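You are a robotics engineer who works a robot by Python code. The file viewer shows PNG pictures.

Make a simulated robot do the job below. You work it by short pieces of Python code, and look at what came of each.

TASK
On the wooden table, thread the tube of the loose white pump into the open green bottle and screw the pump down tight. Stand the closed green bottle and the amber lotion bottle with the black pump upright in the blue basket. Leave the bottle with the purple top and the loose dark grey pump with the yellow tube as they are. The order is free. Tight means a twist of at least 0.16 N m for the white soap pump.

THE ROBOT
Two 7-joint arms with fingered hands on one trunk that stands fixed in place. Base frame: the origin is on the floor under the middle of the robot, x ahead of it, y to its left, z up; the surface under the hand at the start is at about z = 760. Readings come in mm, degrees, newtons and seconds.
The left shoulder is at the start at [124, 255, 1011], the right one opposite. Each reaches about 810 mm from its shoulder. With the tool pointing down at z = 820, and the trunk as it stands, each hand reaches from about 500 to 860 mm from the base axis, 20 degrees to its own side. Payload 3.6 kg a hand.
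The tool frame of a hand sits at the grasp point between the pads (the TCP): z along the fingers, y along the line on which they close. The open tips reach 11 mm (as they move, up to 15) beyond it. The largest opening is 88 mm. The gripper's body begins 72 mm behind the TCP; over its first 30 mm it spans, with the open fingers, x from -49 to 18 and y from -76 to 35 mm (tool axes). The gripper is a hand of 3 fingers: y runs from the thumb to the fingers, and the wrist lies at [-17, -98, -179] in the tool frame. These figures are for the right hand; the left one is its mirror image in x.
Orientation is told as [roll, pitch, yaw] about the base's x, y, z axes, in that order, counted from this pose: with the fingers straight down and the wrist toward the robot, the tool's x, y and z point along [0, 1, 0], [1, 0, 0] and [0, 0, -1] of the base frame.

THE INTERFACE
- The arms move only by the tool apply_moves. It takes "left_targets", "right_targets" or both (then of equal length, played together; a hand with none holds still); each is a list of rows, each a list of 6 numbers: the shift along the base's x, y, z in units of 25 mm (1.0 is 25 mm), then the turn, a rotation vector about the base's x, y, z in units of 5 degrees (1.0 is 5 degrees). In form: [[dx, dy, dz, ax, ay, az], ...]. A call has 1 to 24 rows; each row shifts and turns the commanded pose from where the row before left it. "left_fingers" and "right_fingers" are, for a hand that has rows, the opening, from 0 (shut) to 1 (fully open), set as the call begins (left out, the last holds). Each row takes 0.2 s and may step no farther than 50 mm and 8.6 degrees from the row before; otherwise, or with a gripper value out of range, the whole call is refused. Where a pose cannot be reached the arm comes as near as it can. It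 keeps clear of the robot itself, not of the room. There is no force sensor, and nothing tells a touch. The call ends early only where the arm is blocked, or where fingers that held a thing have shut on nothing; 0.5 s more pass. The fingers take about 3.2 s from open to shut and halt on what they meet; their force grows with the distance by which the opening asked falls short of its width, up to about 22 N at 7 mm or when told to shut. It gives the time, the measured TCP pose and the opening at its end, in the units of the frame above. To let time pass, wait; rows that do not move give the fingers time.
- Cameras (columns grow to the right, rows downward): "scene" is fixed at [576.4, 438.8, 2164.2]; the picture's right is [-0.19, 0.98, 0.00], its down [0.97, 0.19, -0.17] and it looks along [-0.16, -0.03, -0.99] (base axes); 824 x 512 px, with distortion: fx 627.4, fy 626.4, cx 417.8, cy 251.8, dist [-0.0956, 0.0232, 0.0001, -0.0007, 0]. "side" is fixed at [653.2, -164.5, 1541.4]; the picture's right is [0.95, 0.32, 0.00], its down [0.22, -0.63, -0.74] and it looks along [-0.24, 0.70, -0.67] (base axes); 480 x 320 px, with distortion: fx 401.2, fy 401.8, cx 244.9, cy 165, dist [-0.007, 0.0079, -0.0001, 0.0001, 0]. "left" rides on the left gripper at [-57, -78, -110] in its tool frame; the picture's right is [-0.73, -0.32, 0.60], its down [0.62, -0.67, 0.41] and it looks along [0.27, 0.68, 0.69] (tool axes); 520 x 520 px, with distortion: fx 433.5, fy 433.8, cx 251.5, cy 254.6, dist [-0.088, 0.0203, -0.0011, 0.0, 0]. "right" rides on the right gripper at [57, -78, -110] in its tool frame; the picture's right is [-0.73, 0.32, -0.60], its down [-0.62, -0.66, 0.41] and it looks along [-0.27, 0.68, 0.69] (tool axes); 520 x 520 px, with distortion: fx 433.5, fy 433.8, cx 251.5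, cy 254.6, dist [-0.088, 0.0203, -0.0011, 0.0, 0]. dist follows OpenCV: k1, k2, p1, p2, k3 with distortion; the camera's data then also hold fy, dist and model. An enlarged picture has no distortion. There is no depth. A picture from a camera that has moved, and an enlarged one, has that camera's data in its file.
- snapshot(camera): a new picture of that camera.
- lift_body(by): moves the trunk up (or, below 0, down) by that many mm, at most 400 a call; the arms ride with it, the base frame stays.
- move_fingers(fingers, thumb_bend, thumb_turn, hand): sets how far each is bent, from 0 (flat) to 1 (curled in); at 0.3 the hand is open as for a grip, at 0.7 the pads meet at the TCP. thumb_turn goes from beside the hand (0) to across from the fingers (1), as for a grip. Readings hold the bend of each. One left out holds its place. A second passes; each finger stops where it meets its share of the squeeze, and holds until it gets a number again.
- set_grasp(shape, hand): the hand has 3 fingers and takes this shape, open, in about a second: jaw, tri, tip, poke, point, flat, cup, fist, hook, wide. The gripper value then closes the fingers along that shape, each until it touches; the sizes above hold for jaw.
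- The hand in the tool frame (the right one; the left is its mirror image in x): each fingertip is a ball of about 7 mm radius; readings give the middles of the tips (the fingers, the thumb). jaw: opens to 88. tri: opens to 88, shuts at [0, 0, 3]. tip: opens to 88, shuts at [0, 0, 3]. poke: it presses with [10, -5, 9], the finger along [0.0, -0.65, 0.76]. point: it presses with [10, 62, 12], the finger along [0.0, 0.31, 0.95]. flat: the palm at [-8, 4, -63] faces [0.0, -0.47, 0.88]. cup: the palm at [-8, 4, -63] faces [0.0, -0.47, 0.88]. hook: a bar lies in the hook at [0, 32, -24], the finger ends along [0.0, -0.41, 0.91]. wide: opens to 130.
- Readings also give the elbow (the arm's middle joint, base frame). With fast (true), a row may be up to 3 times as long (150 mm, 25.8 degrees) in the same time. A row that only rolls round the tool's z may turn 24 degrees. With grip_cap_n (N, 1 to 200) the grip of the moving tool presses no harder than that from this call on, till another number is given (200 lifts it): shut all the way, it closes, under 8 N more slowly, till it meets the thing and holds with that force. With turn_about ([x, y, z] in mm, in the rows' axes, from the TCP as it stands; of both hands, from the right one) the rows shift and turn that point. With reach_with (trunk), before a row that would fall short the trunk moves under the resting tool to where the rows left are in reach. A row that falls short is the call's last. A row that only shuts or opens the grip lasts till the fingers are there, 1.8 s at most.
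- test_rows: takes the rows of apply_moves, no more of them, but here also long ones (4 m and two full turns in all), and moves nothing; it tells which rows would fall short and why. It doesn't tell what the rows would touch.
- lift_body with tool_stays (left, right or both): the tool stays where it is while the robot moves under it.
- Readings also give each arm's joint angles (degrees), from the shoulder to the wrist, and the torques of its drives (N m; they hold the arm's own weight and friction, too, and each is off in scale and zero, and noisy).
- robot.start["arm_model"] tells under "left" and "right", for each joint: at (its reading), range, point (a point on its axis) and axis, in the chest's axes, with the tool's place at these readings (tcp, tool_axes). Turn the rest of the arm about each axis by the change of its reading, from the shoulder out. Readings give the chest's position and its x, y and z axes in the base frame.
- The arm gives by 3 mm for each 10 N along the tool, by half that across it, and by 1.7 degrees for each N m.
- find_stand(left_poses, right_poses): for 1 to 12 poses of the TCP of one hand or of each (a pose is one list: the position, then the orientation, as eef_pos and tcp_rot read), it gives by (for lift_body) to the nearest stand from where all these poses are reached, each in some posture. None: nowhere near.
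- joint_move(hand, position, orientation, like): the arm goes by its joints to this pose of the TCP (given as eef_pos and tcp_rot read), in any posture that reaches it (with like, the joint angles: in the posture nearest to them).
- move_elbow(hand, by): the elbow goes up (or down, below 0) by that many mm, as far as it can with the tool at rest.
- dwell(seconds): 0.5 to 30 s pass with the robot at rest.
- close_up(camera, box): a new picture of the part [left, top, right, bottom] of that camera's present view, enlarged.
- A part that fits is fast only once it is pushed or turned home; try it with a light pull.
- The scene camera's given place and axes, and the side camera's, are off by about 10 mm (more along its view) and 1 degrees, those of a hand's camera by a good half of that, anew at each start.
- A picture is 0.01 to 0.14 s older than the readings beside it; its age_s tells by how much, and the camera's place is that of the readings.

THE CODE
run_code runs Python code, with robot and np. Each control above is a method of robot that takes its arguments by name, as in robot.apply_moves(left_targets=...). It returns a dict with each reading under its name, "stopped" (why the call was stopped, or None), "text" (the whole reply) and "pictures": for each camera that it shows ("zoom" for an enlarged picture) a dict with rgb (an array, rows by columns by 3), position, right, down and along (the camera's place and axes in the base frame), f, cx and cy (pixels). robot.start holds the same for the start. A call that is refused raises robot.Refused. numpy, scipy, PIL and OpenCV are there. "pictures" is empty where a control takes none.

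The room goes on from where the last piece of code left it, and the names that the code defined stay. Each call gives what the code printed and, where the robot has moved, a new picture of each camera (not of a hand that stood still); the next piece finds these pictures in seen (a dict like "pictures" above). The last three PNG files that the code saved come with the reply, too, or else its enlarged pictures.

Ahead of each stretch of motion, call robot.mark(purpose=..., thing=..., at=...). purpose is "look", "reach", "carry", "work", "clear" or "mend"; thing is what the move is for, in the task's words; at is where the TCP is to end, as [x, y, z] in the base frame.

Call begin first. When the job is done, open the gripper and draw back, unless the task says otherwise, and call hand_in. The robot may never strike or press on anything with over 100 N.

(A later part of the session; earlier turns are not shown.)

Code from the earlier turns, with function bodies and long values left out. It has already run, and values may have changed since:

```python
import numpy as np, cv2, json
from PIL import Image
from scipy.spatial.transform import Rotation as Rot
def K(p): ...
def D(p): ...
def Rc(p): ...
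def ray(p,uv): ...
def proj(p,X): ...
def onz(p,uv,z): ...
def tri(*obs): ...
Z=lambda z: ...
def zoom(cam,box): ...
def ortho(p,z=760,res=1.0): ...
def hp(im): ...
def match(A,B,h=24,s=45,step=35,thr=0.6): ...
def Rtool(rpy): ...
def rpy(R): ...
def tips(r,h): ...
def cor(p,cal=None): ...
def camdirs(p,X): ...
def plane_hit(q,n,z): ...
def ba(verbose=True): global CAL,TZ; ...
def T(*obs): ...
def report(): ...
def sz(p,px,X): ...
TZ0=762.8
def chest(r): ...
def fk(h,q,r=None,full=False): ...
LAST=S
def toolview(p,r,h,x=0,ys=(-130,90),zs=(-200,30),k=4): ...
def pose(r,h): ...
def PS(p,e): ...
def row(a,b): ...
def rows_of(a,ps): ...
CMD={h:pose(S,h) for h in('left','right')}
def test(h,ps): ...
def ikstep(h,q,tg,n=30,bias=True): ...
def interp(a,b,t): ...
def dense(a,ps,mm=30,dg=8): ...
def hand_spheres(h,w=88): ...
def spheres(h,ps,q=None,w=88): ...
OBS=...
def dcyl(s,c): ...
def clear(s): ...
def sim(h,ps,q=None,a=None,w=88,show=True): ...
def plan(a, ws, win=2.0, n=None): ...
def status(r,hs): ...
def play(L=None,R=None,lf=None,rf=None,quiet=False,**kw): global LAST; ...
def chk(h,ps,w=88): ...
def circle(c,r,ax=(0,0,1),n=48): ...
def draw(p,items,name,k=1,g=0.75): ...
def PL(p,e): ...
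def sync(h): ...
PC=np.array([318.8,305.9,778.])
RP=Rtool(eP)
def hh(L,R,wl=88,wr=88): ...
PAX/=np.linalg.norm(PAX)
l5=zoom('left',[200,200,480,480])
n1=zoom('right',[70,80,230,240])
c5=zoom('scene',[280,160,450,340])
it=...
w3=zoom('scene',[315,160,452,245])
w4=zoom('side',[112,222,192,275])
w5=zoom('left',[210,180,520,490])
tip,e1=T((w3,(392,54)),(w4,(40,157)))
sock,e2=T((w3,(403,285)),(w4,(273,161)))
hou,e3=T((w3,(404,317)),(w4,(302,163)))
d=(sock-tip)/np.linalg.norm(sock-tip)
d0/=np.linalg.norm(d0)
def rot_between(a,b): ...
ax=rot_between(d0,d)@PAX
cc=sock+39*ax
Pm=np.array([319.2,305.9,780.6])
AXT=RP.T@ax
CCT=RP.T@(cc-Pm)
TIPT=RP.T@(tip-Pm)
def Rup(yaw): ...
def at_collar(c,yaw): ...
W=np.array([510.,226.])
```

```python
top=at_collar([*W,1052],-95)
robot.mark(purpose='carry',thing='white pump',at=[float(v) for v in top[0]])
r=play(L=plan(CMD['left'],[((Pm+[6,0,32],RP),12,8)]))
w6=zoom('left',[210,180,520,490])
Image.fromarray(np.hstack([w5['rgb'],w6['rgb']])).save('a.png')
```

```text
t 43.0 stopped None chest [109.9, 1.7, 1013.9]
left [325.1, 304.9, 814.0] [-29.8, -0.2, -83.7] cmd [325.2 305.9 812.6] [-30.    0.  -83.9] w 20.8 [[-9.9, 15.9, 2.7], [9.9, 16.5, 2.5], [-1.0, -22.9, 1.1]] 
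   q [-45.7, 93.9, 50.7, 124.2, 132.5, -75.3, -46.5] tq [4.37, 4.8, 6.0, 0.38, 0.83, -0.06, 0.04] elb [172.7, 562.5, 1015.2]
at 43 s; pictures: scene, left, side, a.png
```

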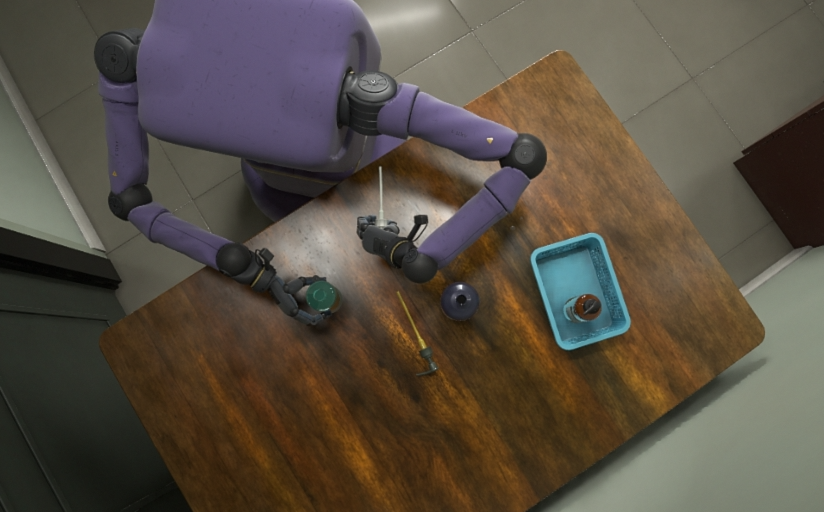

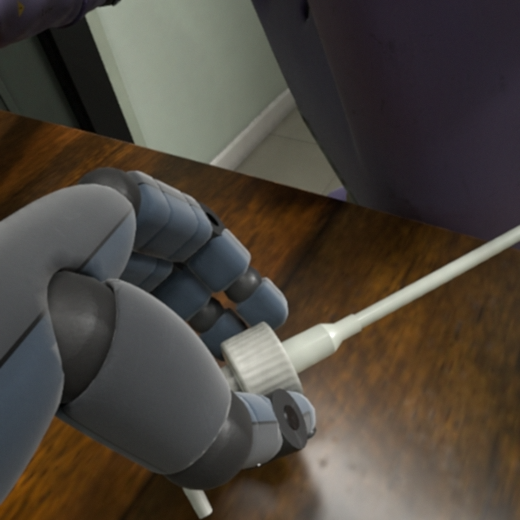

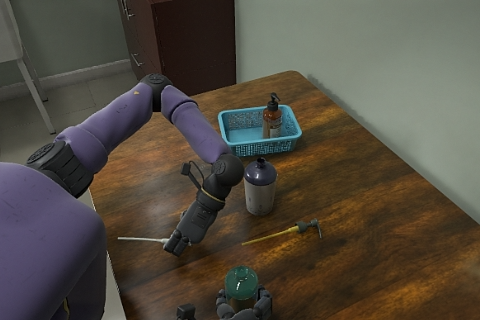

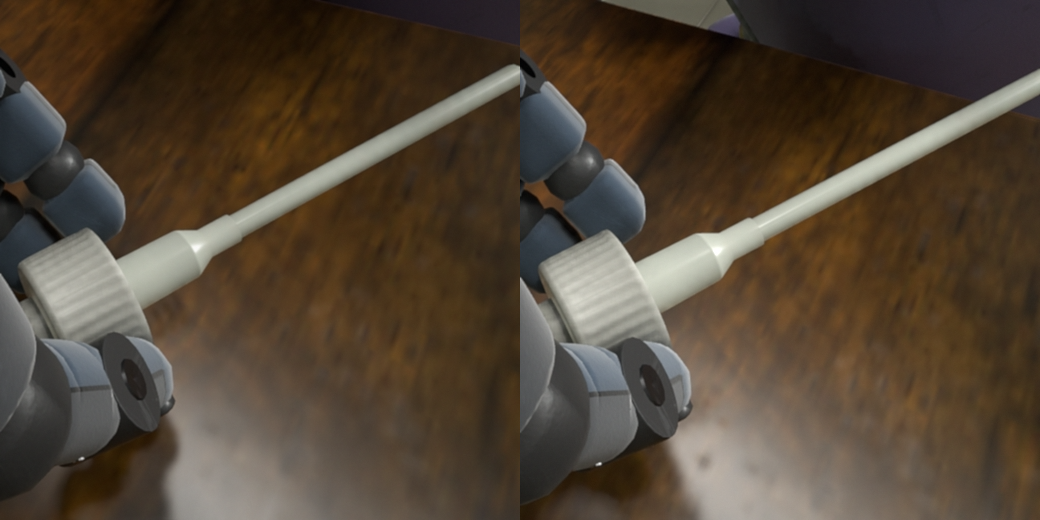

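```python
top=at_collar([*W,1052],-95)
m1=(np.array([365,292,905.]),interp(CMD['left'],top,.25)[1]);m2=(np.array([440,258,1035.]),interp(CMD['left'],top,.75)[1])
p=plan(CMD['left'],[(m1,32,7),(m2,32,7),((top[0]+[-14,6,8],top[1]),25,6),(top,10,6)],win=2.5)
print(np.array([a+R@TIPT for a,R in p]).round());chk('left',p,30)
r=play(L=p)
```

```text
[[201. 273. 809.]
 [208. 273. 816.]
 [222. 271. 829.]
 [238. 270. 841.]
 [256. 268. 851.]
 [275. 266. 859.]
 [296. 264. 867.]
 [318. 262. 876.]
 [341. 259. 886.]
 [365. 257. 897.]
 [391. 253. 907.]
 [417. 248. 914.]
 [444. 243. 918.]
 [471. 237. 923.]
 [492. 232. 926.]
 [505. 228. 925.]
 [510. 226. 922.]
 [512. 225. 921.]]
left 18 rows; err 0.0 [-25. 108.  73. 131. 100. -46. -54.] {'purple': 53, 'table': 38} every row is in reach
t 47.0 stopped None chest [109.9, 1.5, 1013.9]
left [506.4, 223.9, 1052.8] [58.1, 8.8, -95.4] cmd [ 508.5  223.9 1052.4] [ 58.4   8.7 -95.1] w 19.5 [[-9.9, 15.9, 2.7], [9.9, 16.5, 2.5], [-1.3, -21.5, 3.2]] 
   q [-20.2, 107.7, 68.4, 131.3, 102.1, -45.5, -54.9] tq [4.63, 5.27, 5.6, -1.62, -0.29, 0.86, 0.03] elb [203.7, 545.5, 1104.8]
at 47 s; pictures: scene, left, side
```

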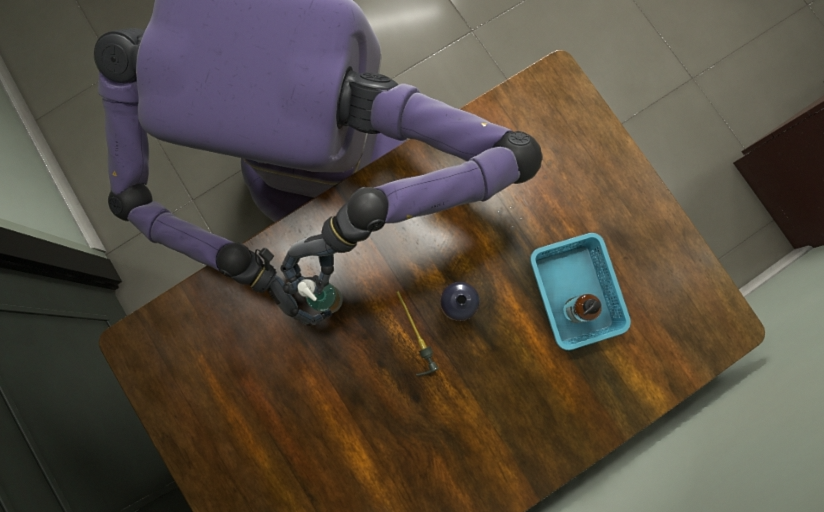

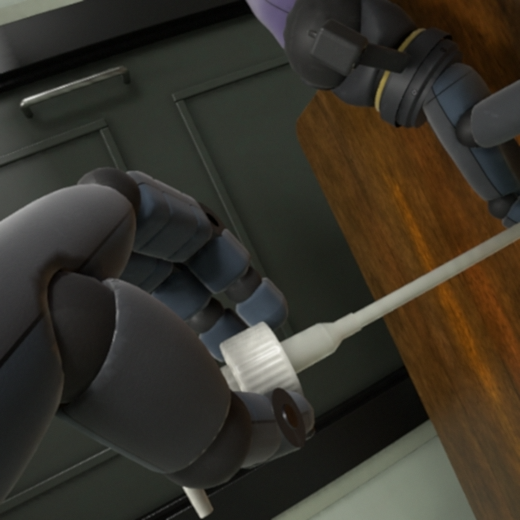

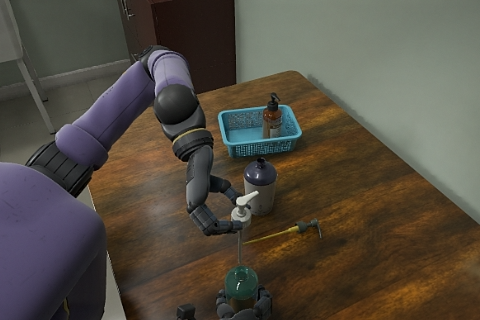

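```python
def pump_items(ps=None):
    P,R=ps or CMD['left'];c=P+R@CCT;a=R@AXT
    return [circle(c+8.8*a,15.7,a),circle(c-8.8*a,15.7,a),[P+R@TIPT,c-39*a,c+39.5*a]]
u1=zoom('right',[0,0,260,260]);u2=zoom('side',[170,185,320,295]);u3=zoom('scene',[245,255,382,340])
it=pump_items()+[circle([*W,905.6],11.8)]
draw(u1,it,'a.png',2);draw(u2,it,'b.png',3);draw(u3,it,'c.png',2)
```

```text
at 47 s; pictures: a.png, b.png, c.png
```

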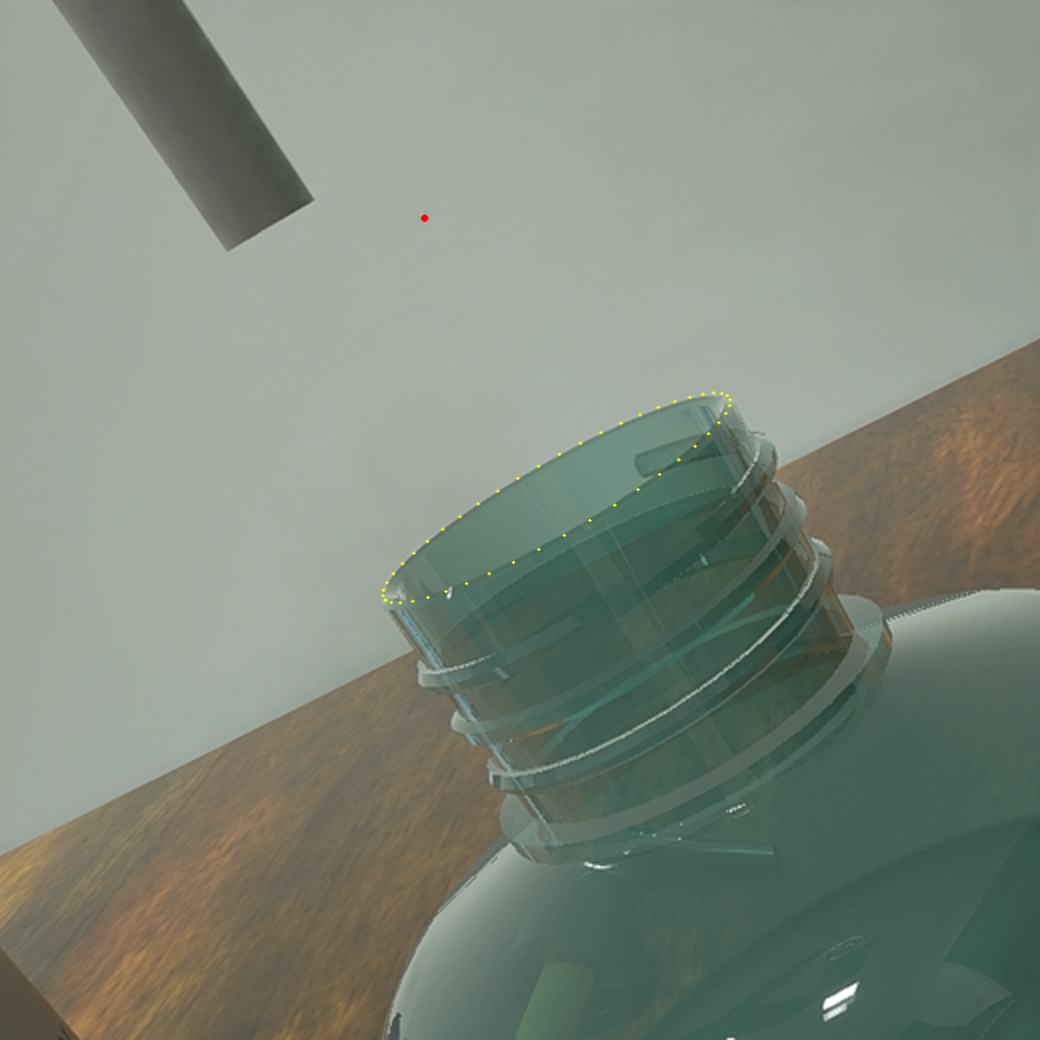

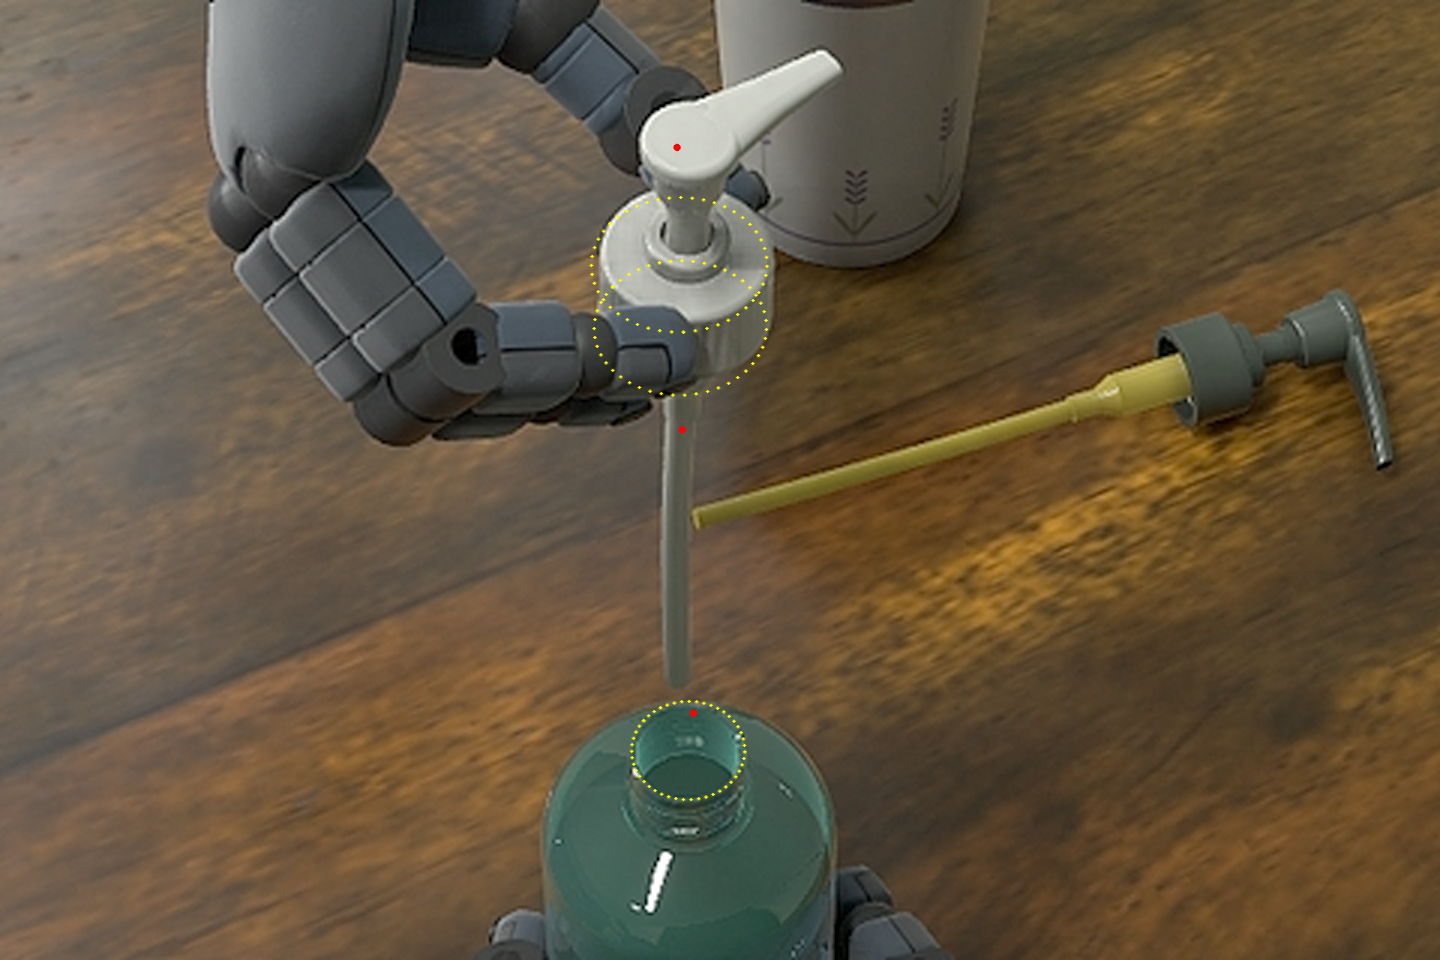

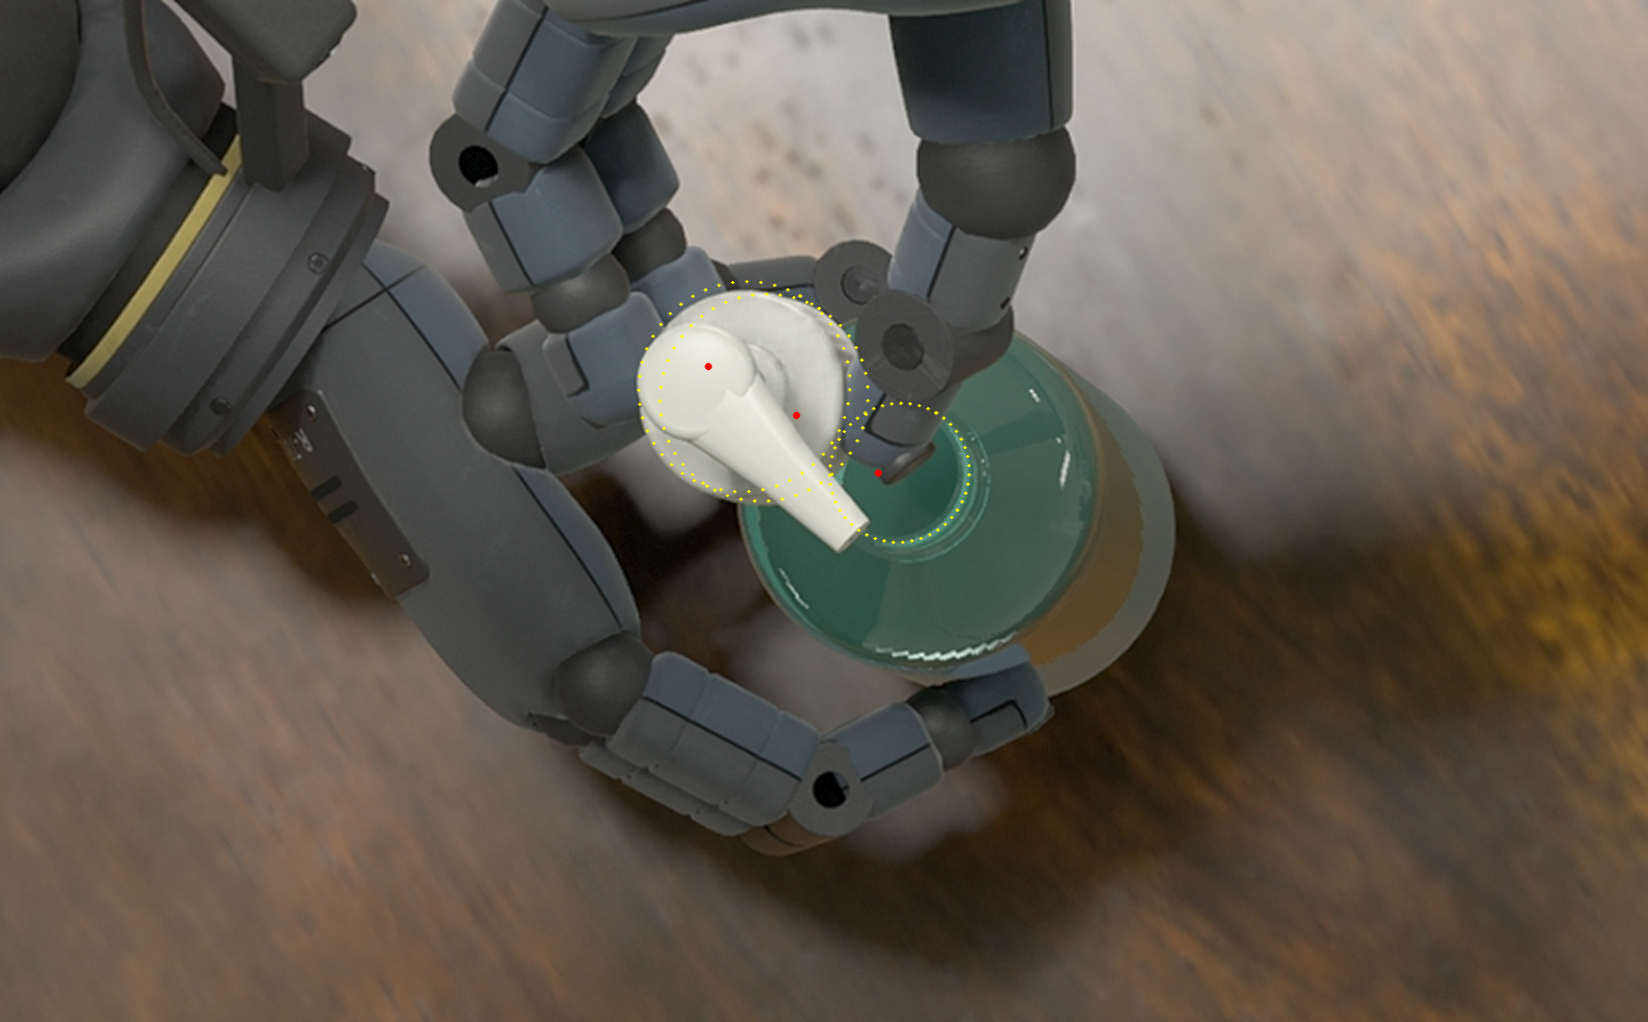

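```python
def U(p,k,u,v): return p,((u+.5)/k-.5,(v+.5)/k-.5)
tip=T(U(u1,2,270,225),U(u2,3,678,676));head=T(U(u2,3,688,140),U(u3,2,698,381));ct=T(U(u2,3,686,258),U(u3,2,742,394));mo=T(U(u1,2,557,497),U(u2,3,688,752),U(u3,2,899,475));nz=T(U(u2,3,832,62),U(u3,2,853,537))
print(tip,head,ct,mo,nz,sep='\n');a=head[0]-ct[0];print(a/np.linalg.norm(a)*57.3)
u4=zoom('side',[202,185,282,238]);u5=zoom('left',[210,260,380,430])
draw(u4,[],'a.png',3,1.2);draw(u5,pump_items(pose(LAST,'left')),'b.png',2,1)
```

```text
(array([506.38, 230.63, 924.29]), [0.2, 0.2])
(array([ 512.42,  225.63, 1094.46]), [0.2, 0.2])
(array([ 511.3 ,  226.29, 1062.34]), [0.0, 0.0])
(array([510.2 , 225.95, 905.23]), [0.3, 0.3, 0.3])
(array([ 529.82,  252.53, 1092.88]), [0.1, 0.1])
[ 2.   -1.18 57.25]
at 47 s; pictures: a.png, b.png
```

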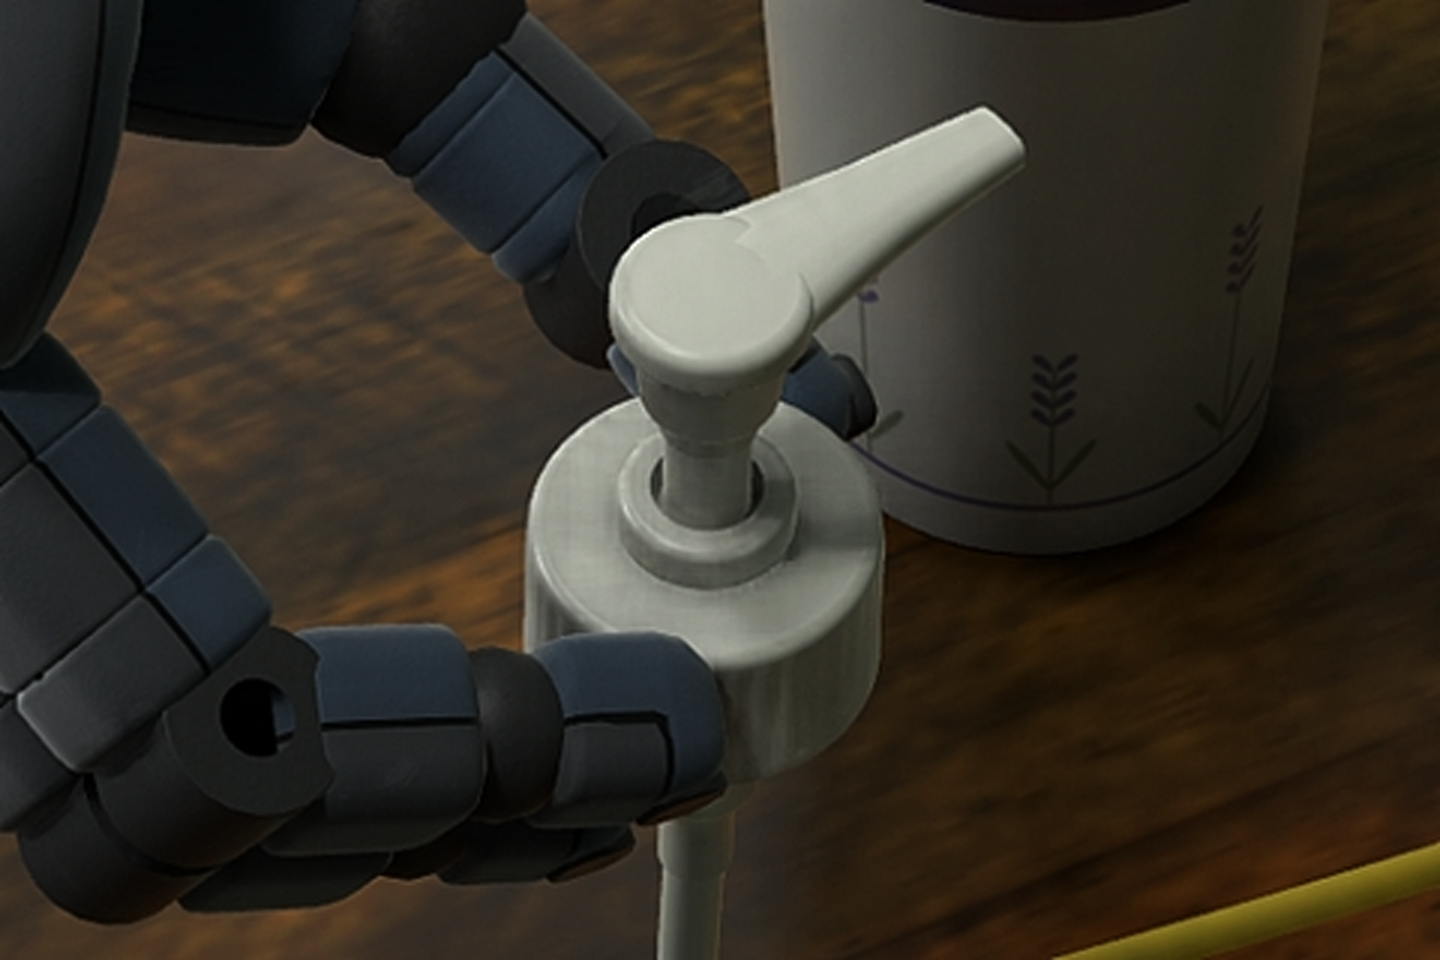

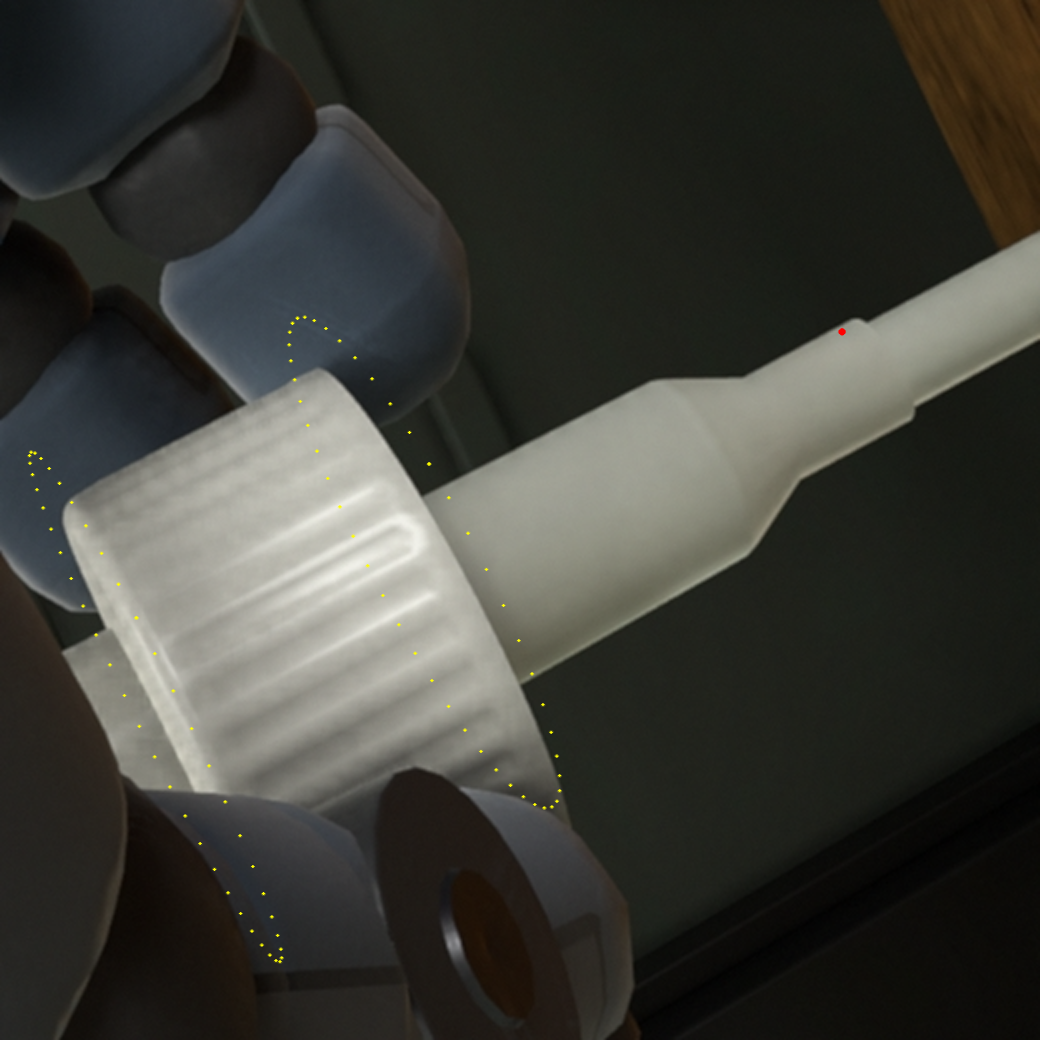

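```python
a=np.array([2.0,-1.4,57.25]);a/=np.linalg.norm(a);P,R=CMD['left']
AXT=R.T@a;CCT=R.T@(ct[0]-8.8*a-P);TIPT=R.T@(tip[0]-P);W=np.array([510.2,226.])
p=plan(CMD['left'],[(at_collar([*W,1044],-95),6,1.5),(at_collar([*W,1020],-95),8,3),(at_collar([*W,921],-95),16,3)],win=1.5)
print(np.array([a+R@TIPT for a,R in p]).round(1));chk('left',p,30)
robot.mark(purpose='work',thing='white pump',at=[*map(float,W),910])
r=play(L=p)
u1=zoom('right',[0,0,260,260]);u2=zoom('side',[190,235,290,305]);u3=zoom('scene',[245,255,382,340]);u5=zoom('left',[200,230,420,450])
it=pump_items()+[circle([*W,905.3],11.8)]
Image.fromarray(np.hstack([draw(u1,it,None,2),draw(u5,it,None,2)])).save('a.png');draw(u2,it,'b.png',3,1);draw(u3,it,'c.png',2,1.1)
```

```text
[[507.1 229.9 922.4]
 [509.  228.1 917.4]
 [510.  227.  910.8]
 [510.1 227.  903.3]
 [510.1 227.  895.7]
 [510.1 227.  885.2]
 [510.1 227.  870.7]
 [510.1 227.  855.6]
 [510.1 227.  840.5]
 [510.1 227.  825.3]
 [510.1 227.  810.2]
 [510.1 227.  796.6]
 [510.1 227.  791.6]]
left 13 rows; err 0.0 [-37. 101.  56. 142.  64. -30. -40.] {'green': 0} every row is in reach
t 50.1 stopped None chest [110.0, 1.5, 1013.9]
left [505.9, 225.8, 920.4] [60.3, 7.5, -95.0] cmd [507.7 223.4 919.9] [ 60.6   7.5 -95. ] w 19.3 [[-9.9, 15.9, 2.7], [9.9, 16.5, 2.5], [-1.3, -21.5, 3.2]] 
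   q [-36.8, 100.2, 57.5, 142.5, 65.8, -30.8, -41.5] tq [4.19, 4.98, 5.61, -0.35, -0.32, 0.81, 0.04] elb [197.2, 556.0, 1046.0]
at 50 s; pictures: scene, left, side, b.png, c.png
```

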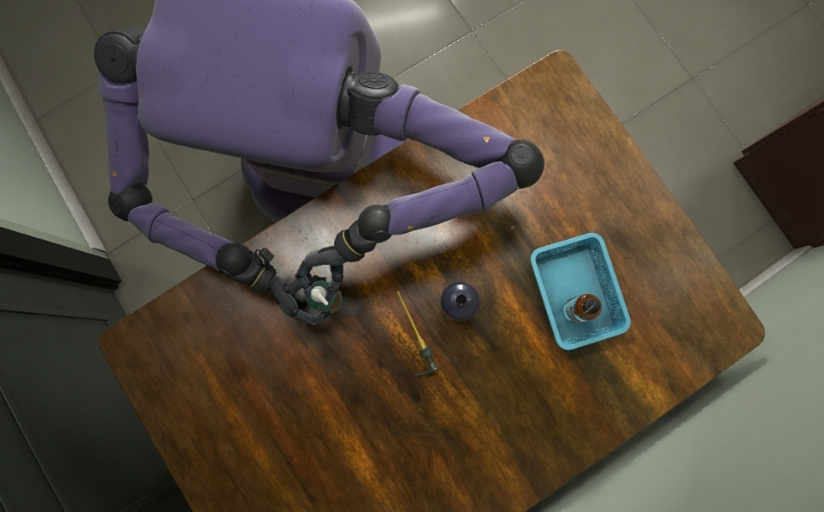

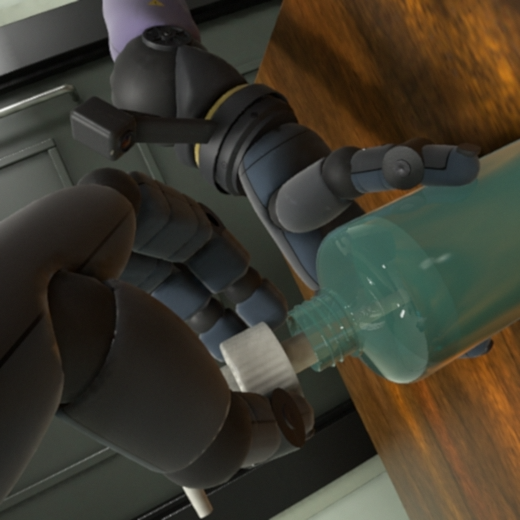

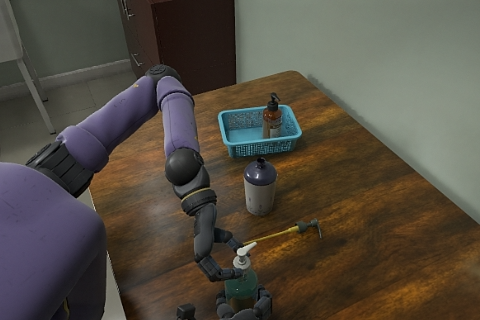

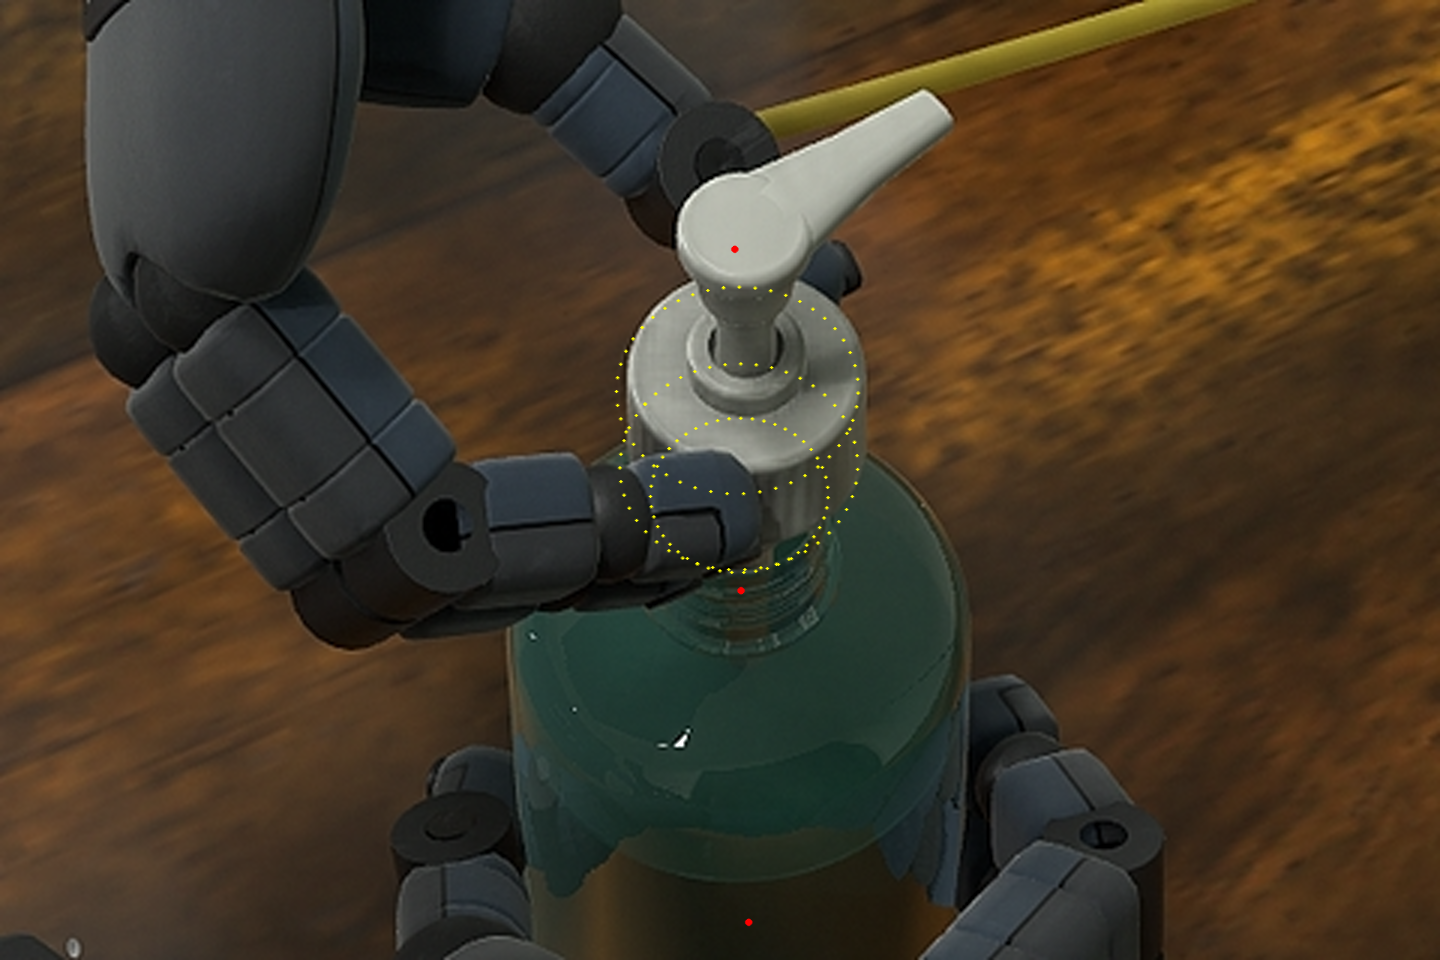

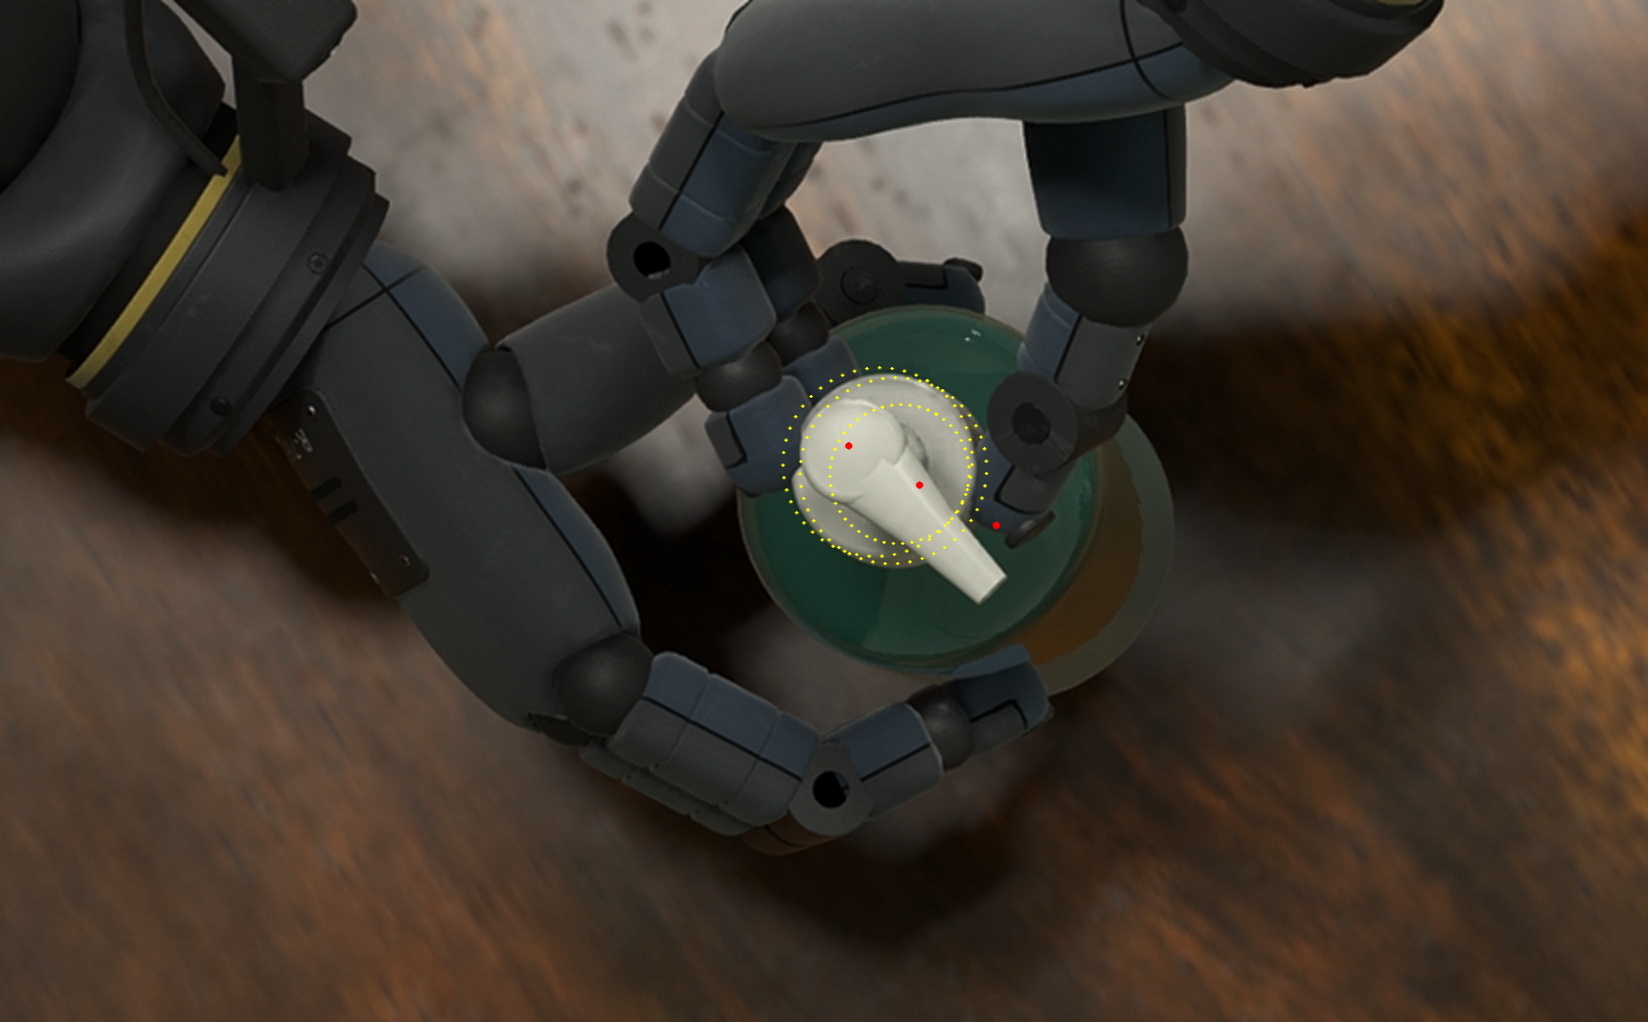

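```python
head=T(U(u2,3,743,227),U(u3,2,853,450));ct=T(U(u2,3,746,374),U(u3,2,884,467));print(head,ct)
draw(u1,it,'a1.png',2);draw(u5,[],'a2.png',2)
```

```text
(array([510.91, 227.43, 963.55]), [0.0, 0.0]) (array([510.93, 227.57, 931.17]), [0.0, 0.0])
at 50 s; pictures: a1.png, a2.png
```

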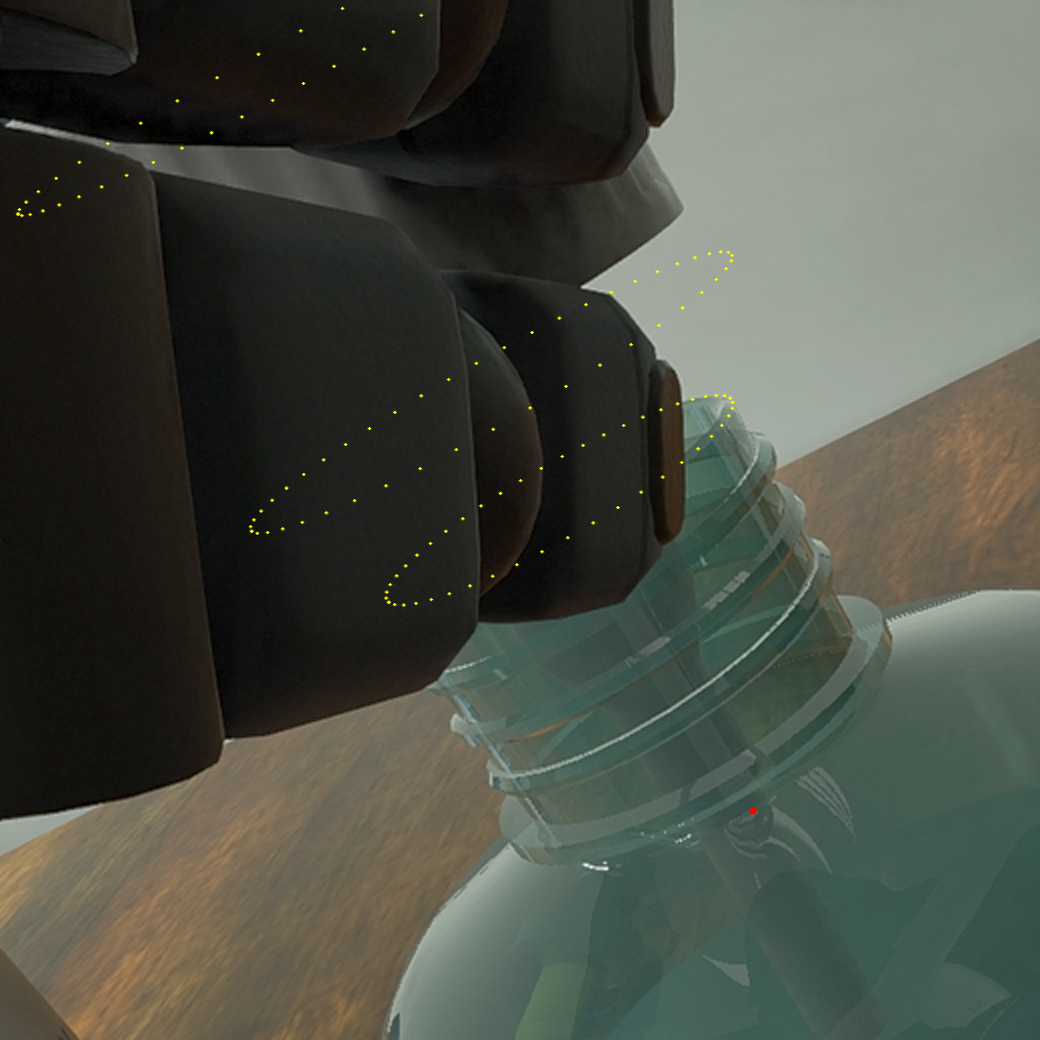

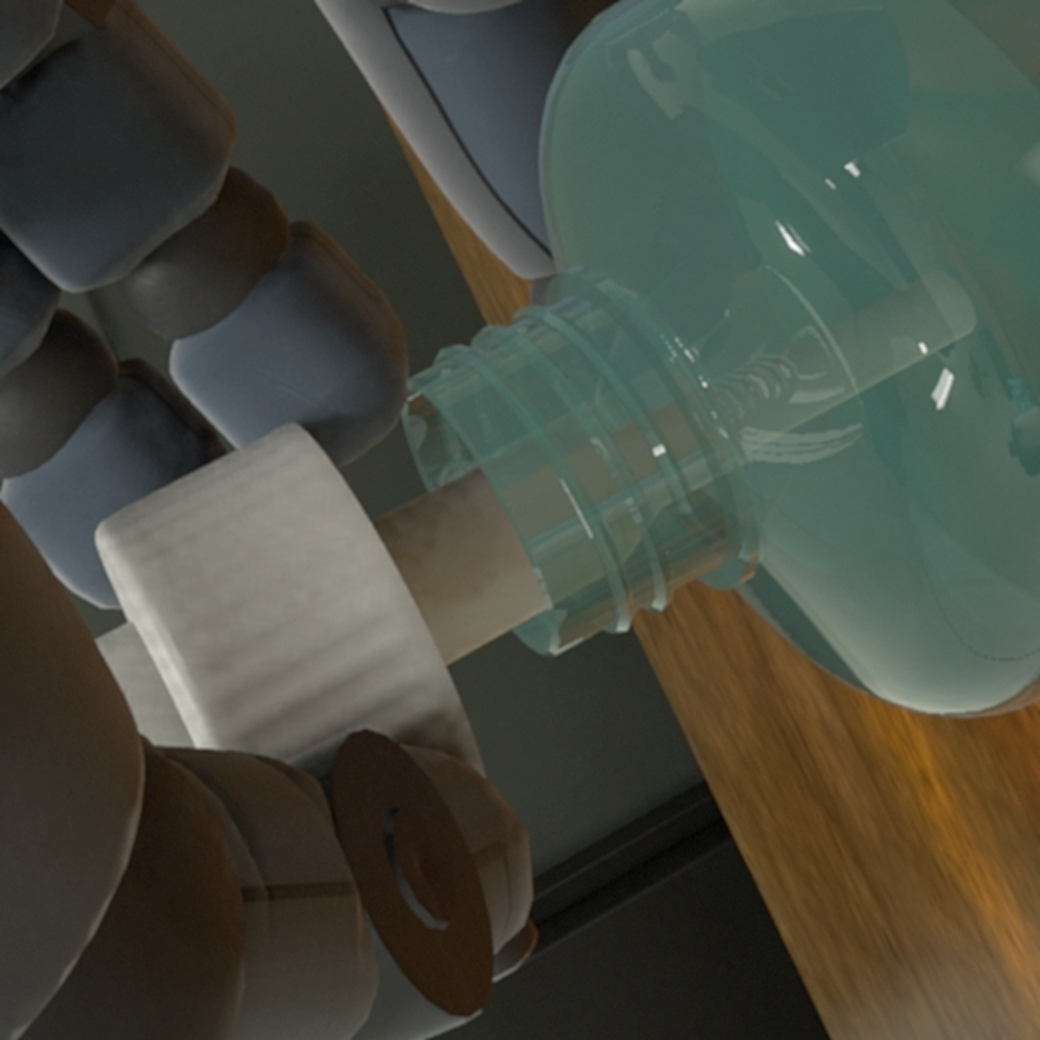

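```python
CMD['left']=(CMD['left'][0]+[0.9,1.7,1.5],CMD['left'][1])
def force(h,r,base):
    P,R,pts,axs=fk(h,r[h+'_joint angles'],r,True);J=np.cross(axs,P-pts)/1000
    w=1/np.array([.5,.5,.4,.35,.08,.08,.04]);d=np.array(r[h+'_joint torques'])-np.array(base[h+'_joint torques'])
    return np.linalg.lstsq(-J*w[:,None],d*w,rcond=None)[0]
B0=LAST
r=play(L=plan(CMD['left'],[(at_collar([*W,918],-95),4,2),(at_collar([*W,909],-95),3,2)],win=1.5))
F=force('left',r,B0);print(F);zc_=909
while F[2]<1.5 and zc_>904:
    zc_-=2;r=play(L=[at_collar([*W,zc_],-95)],quiet=True);F=force('left',r,B0);print(zc_,r['left_eef_pos'],F,r['left_joint torques'])
def views(box=[200,230,420,450]):
    global u1,u2,u3,u5
    u1=zoom('right',[0,0,260,260]);u2=zoom('side',[190,235,290,305]);u3=zoom('scene',[245,255,382,340]);u5=zoom('left',box)
    it=[circle([*W,905.3],11.8)]
    draw(u1,it,'a1.png',2);draw(u5,[],'a2.png',2)
    Image.fromarray(np.hstack([draw(u2,[],None,2,1),draw(u3,[],None,2,1.1)[150:790,560:1240]])).save('b.png')
views()
```

```text
t 51.8 stopped None chest [110.0, 1.5, 1013.8]
left [505.9, 223.2, 907.7] [60.3, 7.5, -95.1] cmd [507.7 223.4 907.9] [ 60.6   7.5 -95. ] w 19.6 [[-9.9, 15.9, 2.7], [9.9, 16.5, 2.5], [0.5, -21.8, 1.8]] 
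   q [-39.1, 100.6, 56.4, 143.0, 60.1, -29.6, -38.0] tq [4.54, 3.64, 5.69, -0.15, -0.11, 0.8, -0.02] elb [199.3, 557.8, 1044.6]
[ 3.47 -2.1  -2.  ]
907 [504.4, 223.2, 904.8] [ 3.82 -2.58 -2.22] [5.0, 4.49, 5.98, -0.2, -0.14, 0.71, 0.03]
905 [506.1, 220.4, 903.6] [ 3.82 -3.09 -1.33] [4.29, 4.27, 5.56, 0.01, -0.21, 0.52, 0.09]
903 [505.7, 220.5, 903.3] [ 3.84 -4.84  2.86] [3.1, 3.41, 3.19, -0.25, 0.08, -0.24, 0.09]
at 53 s; pictures: scene, left, side, a1.png, a2.png, b.png
```

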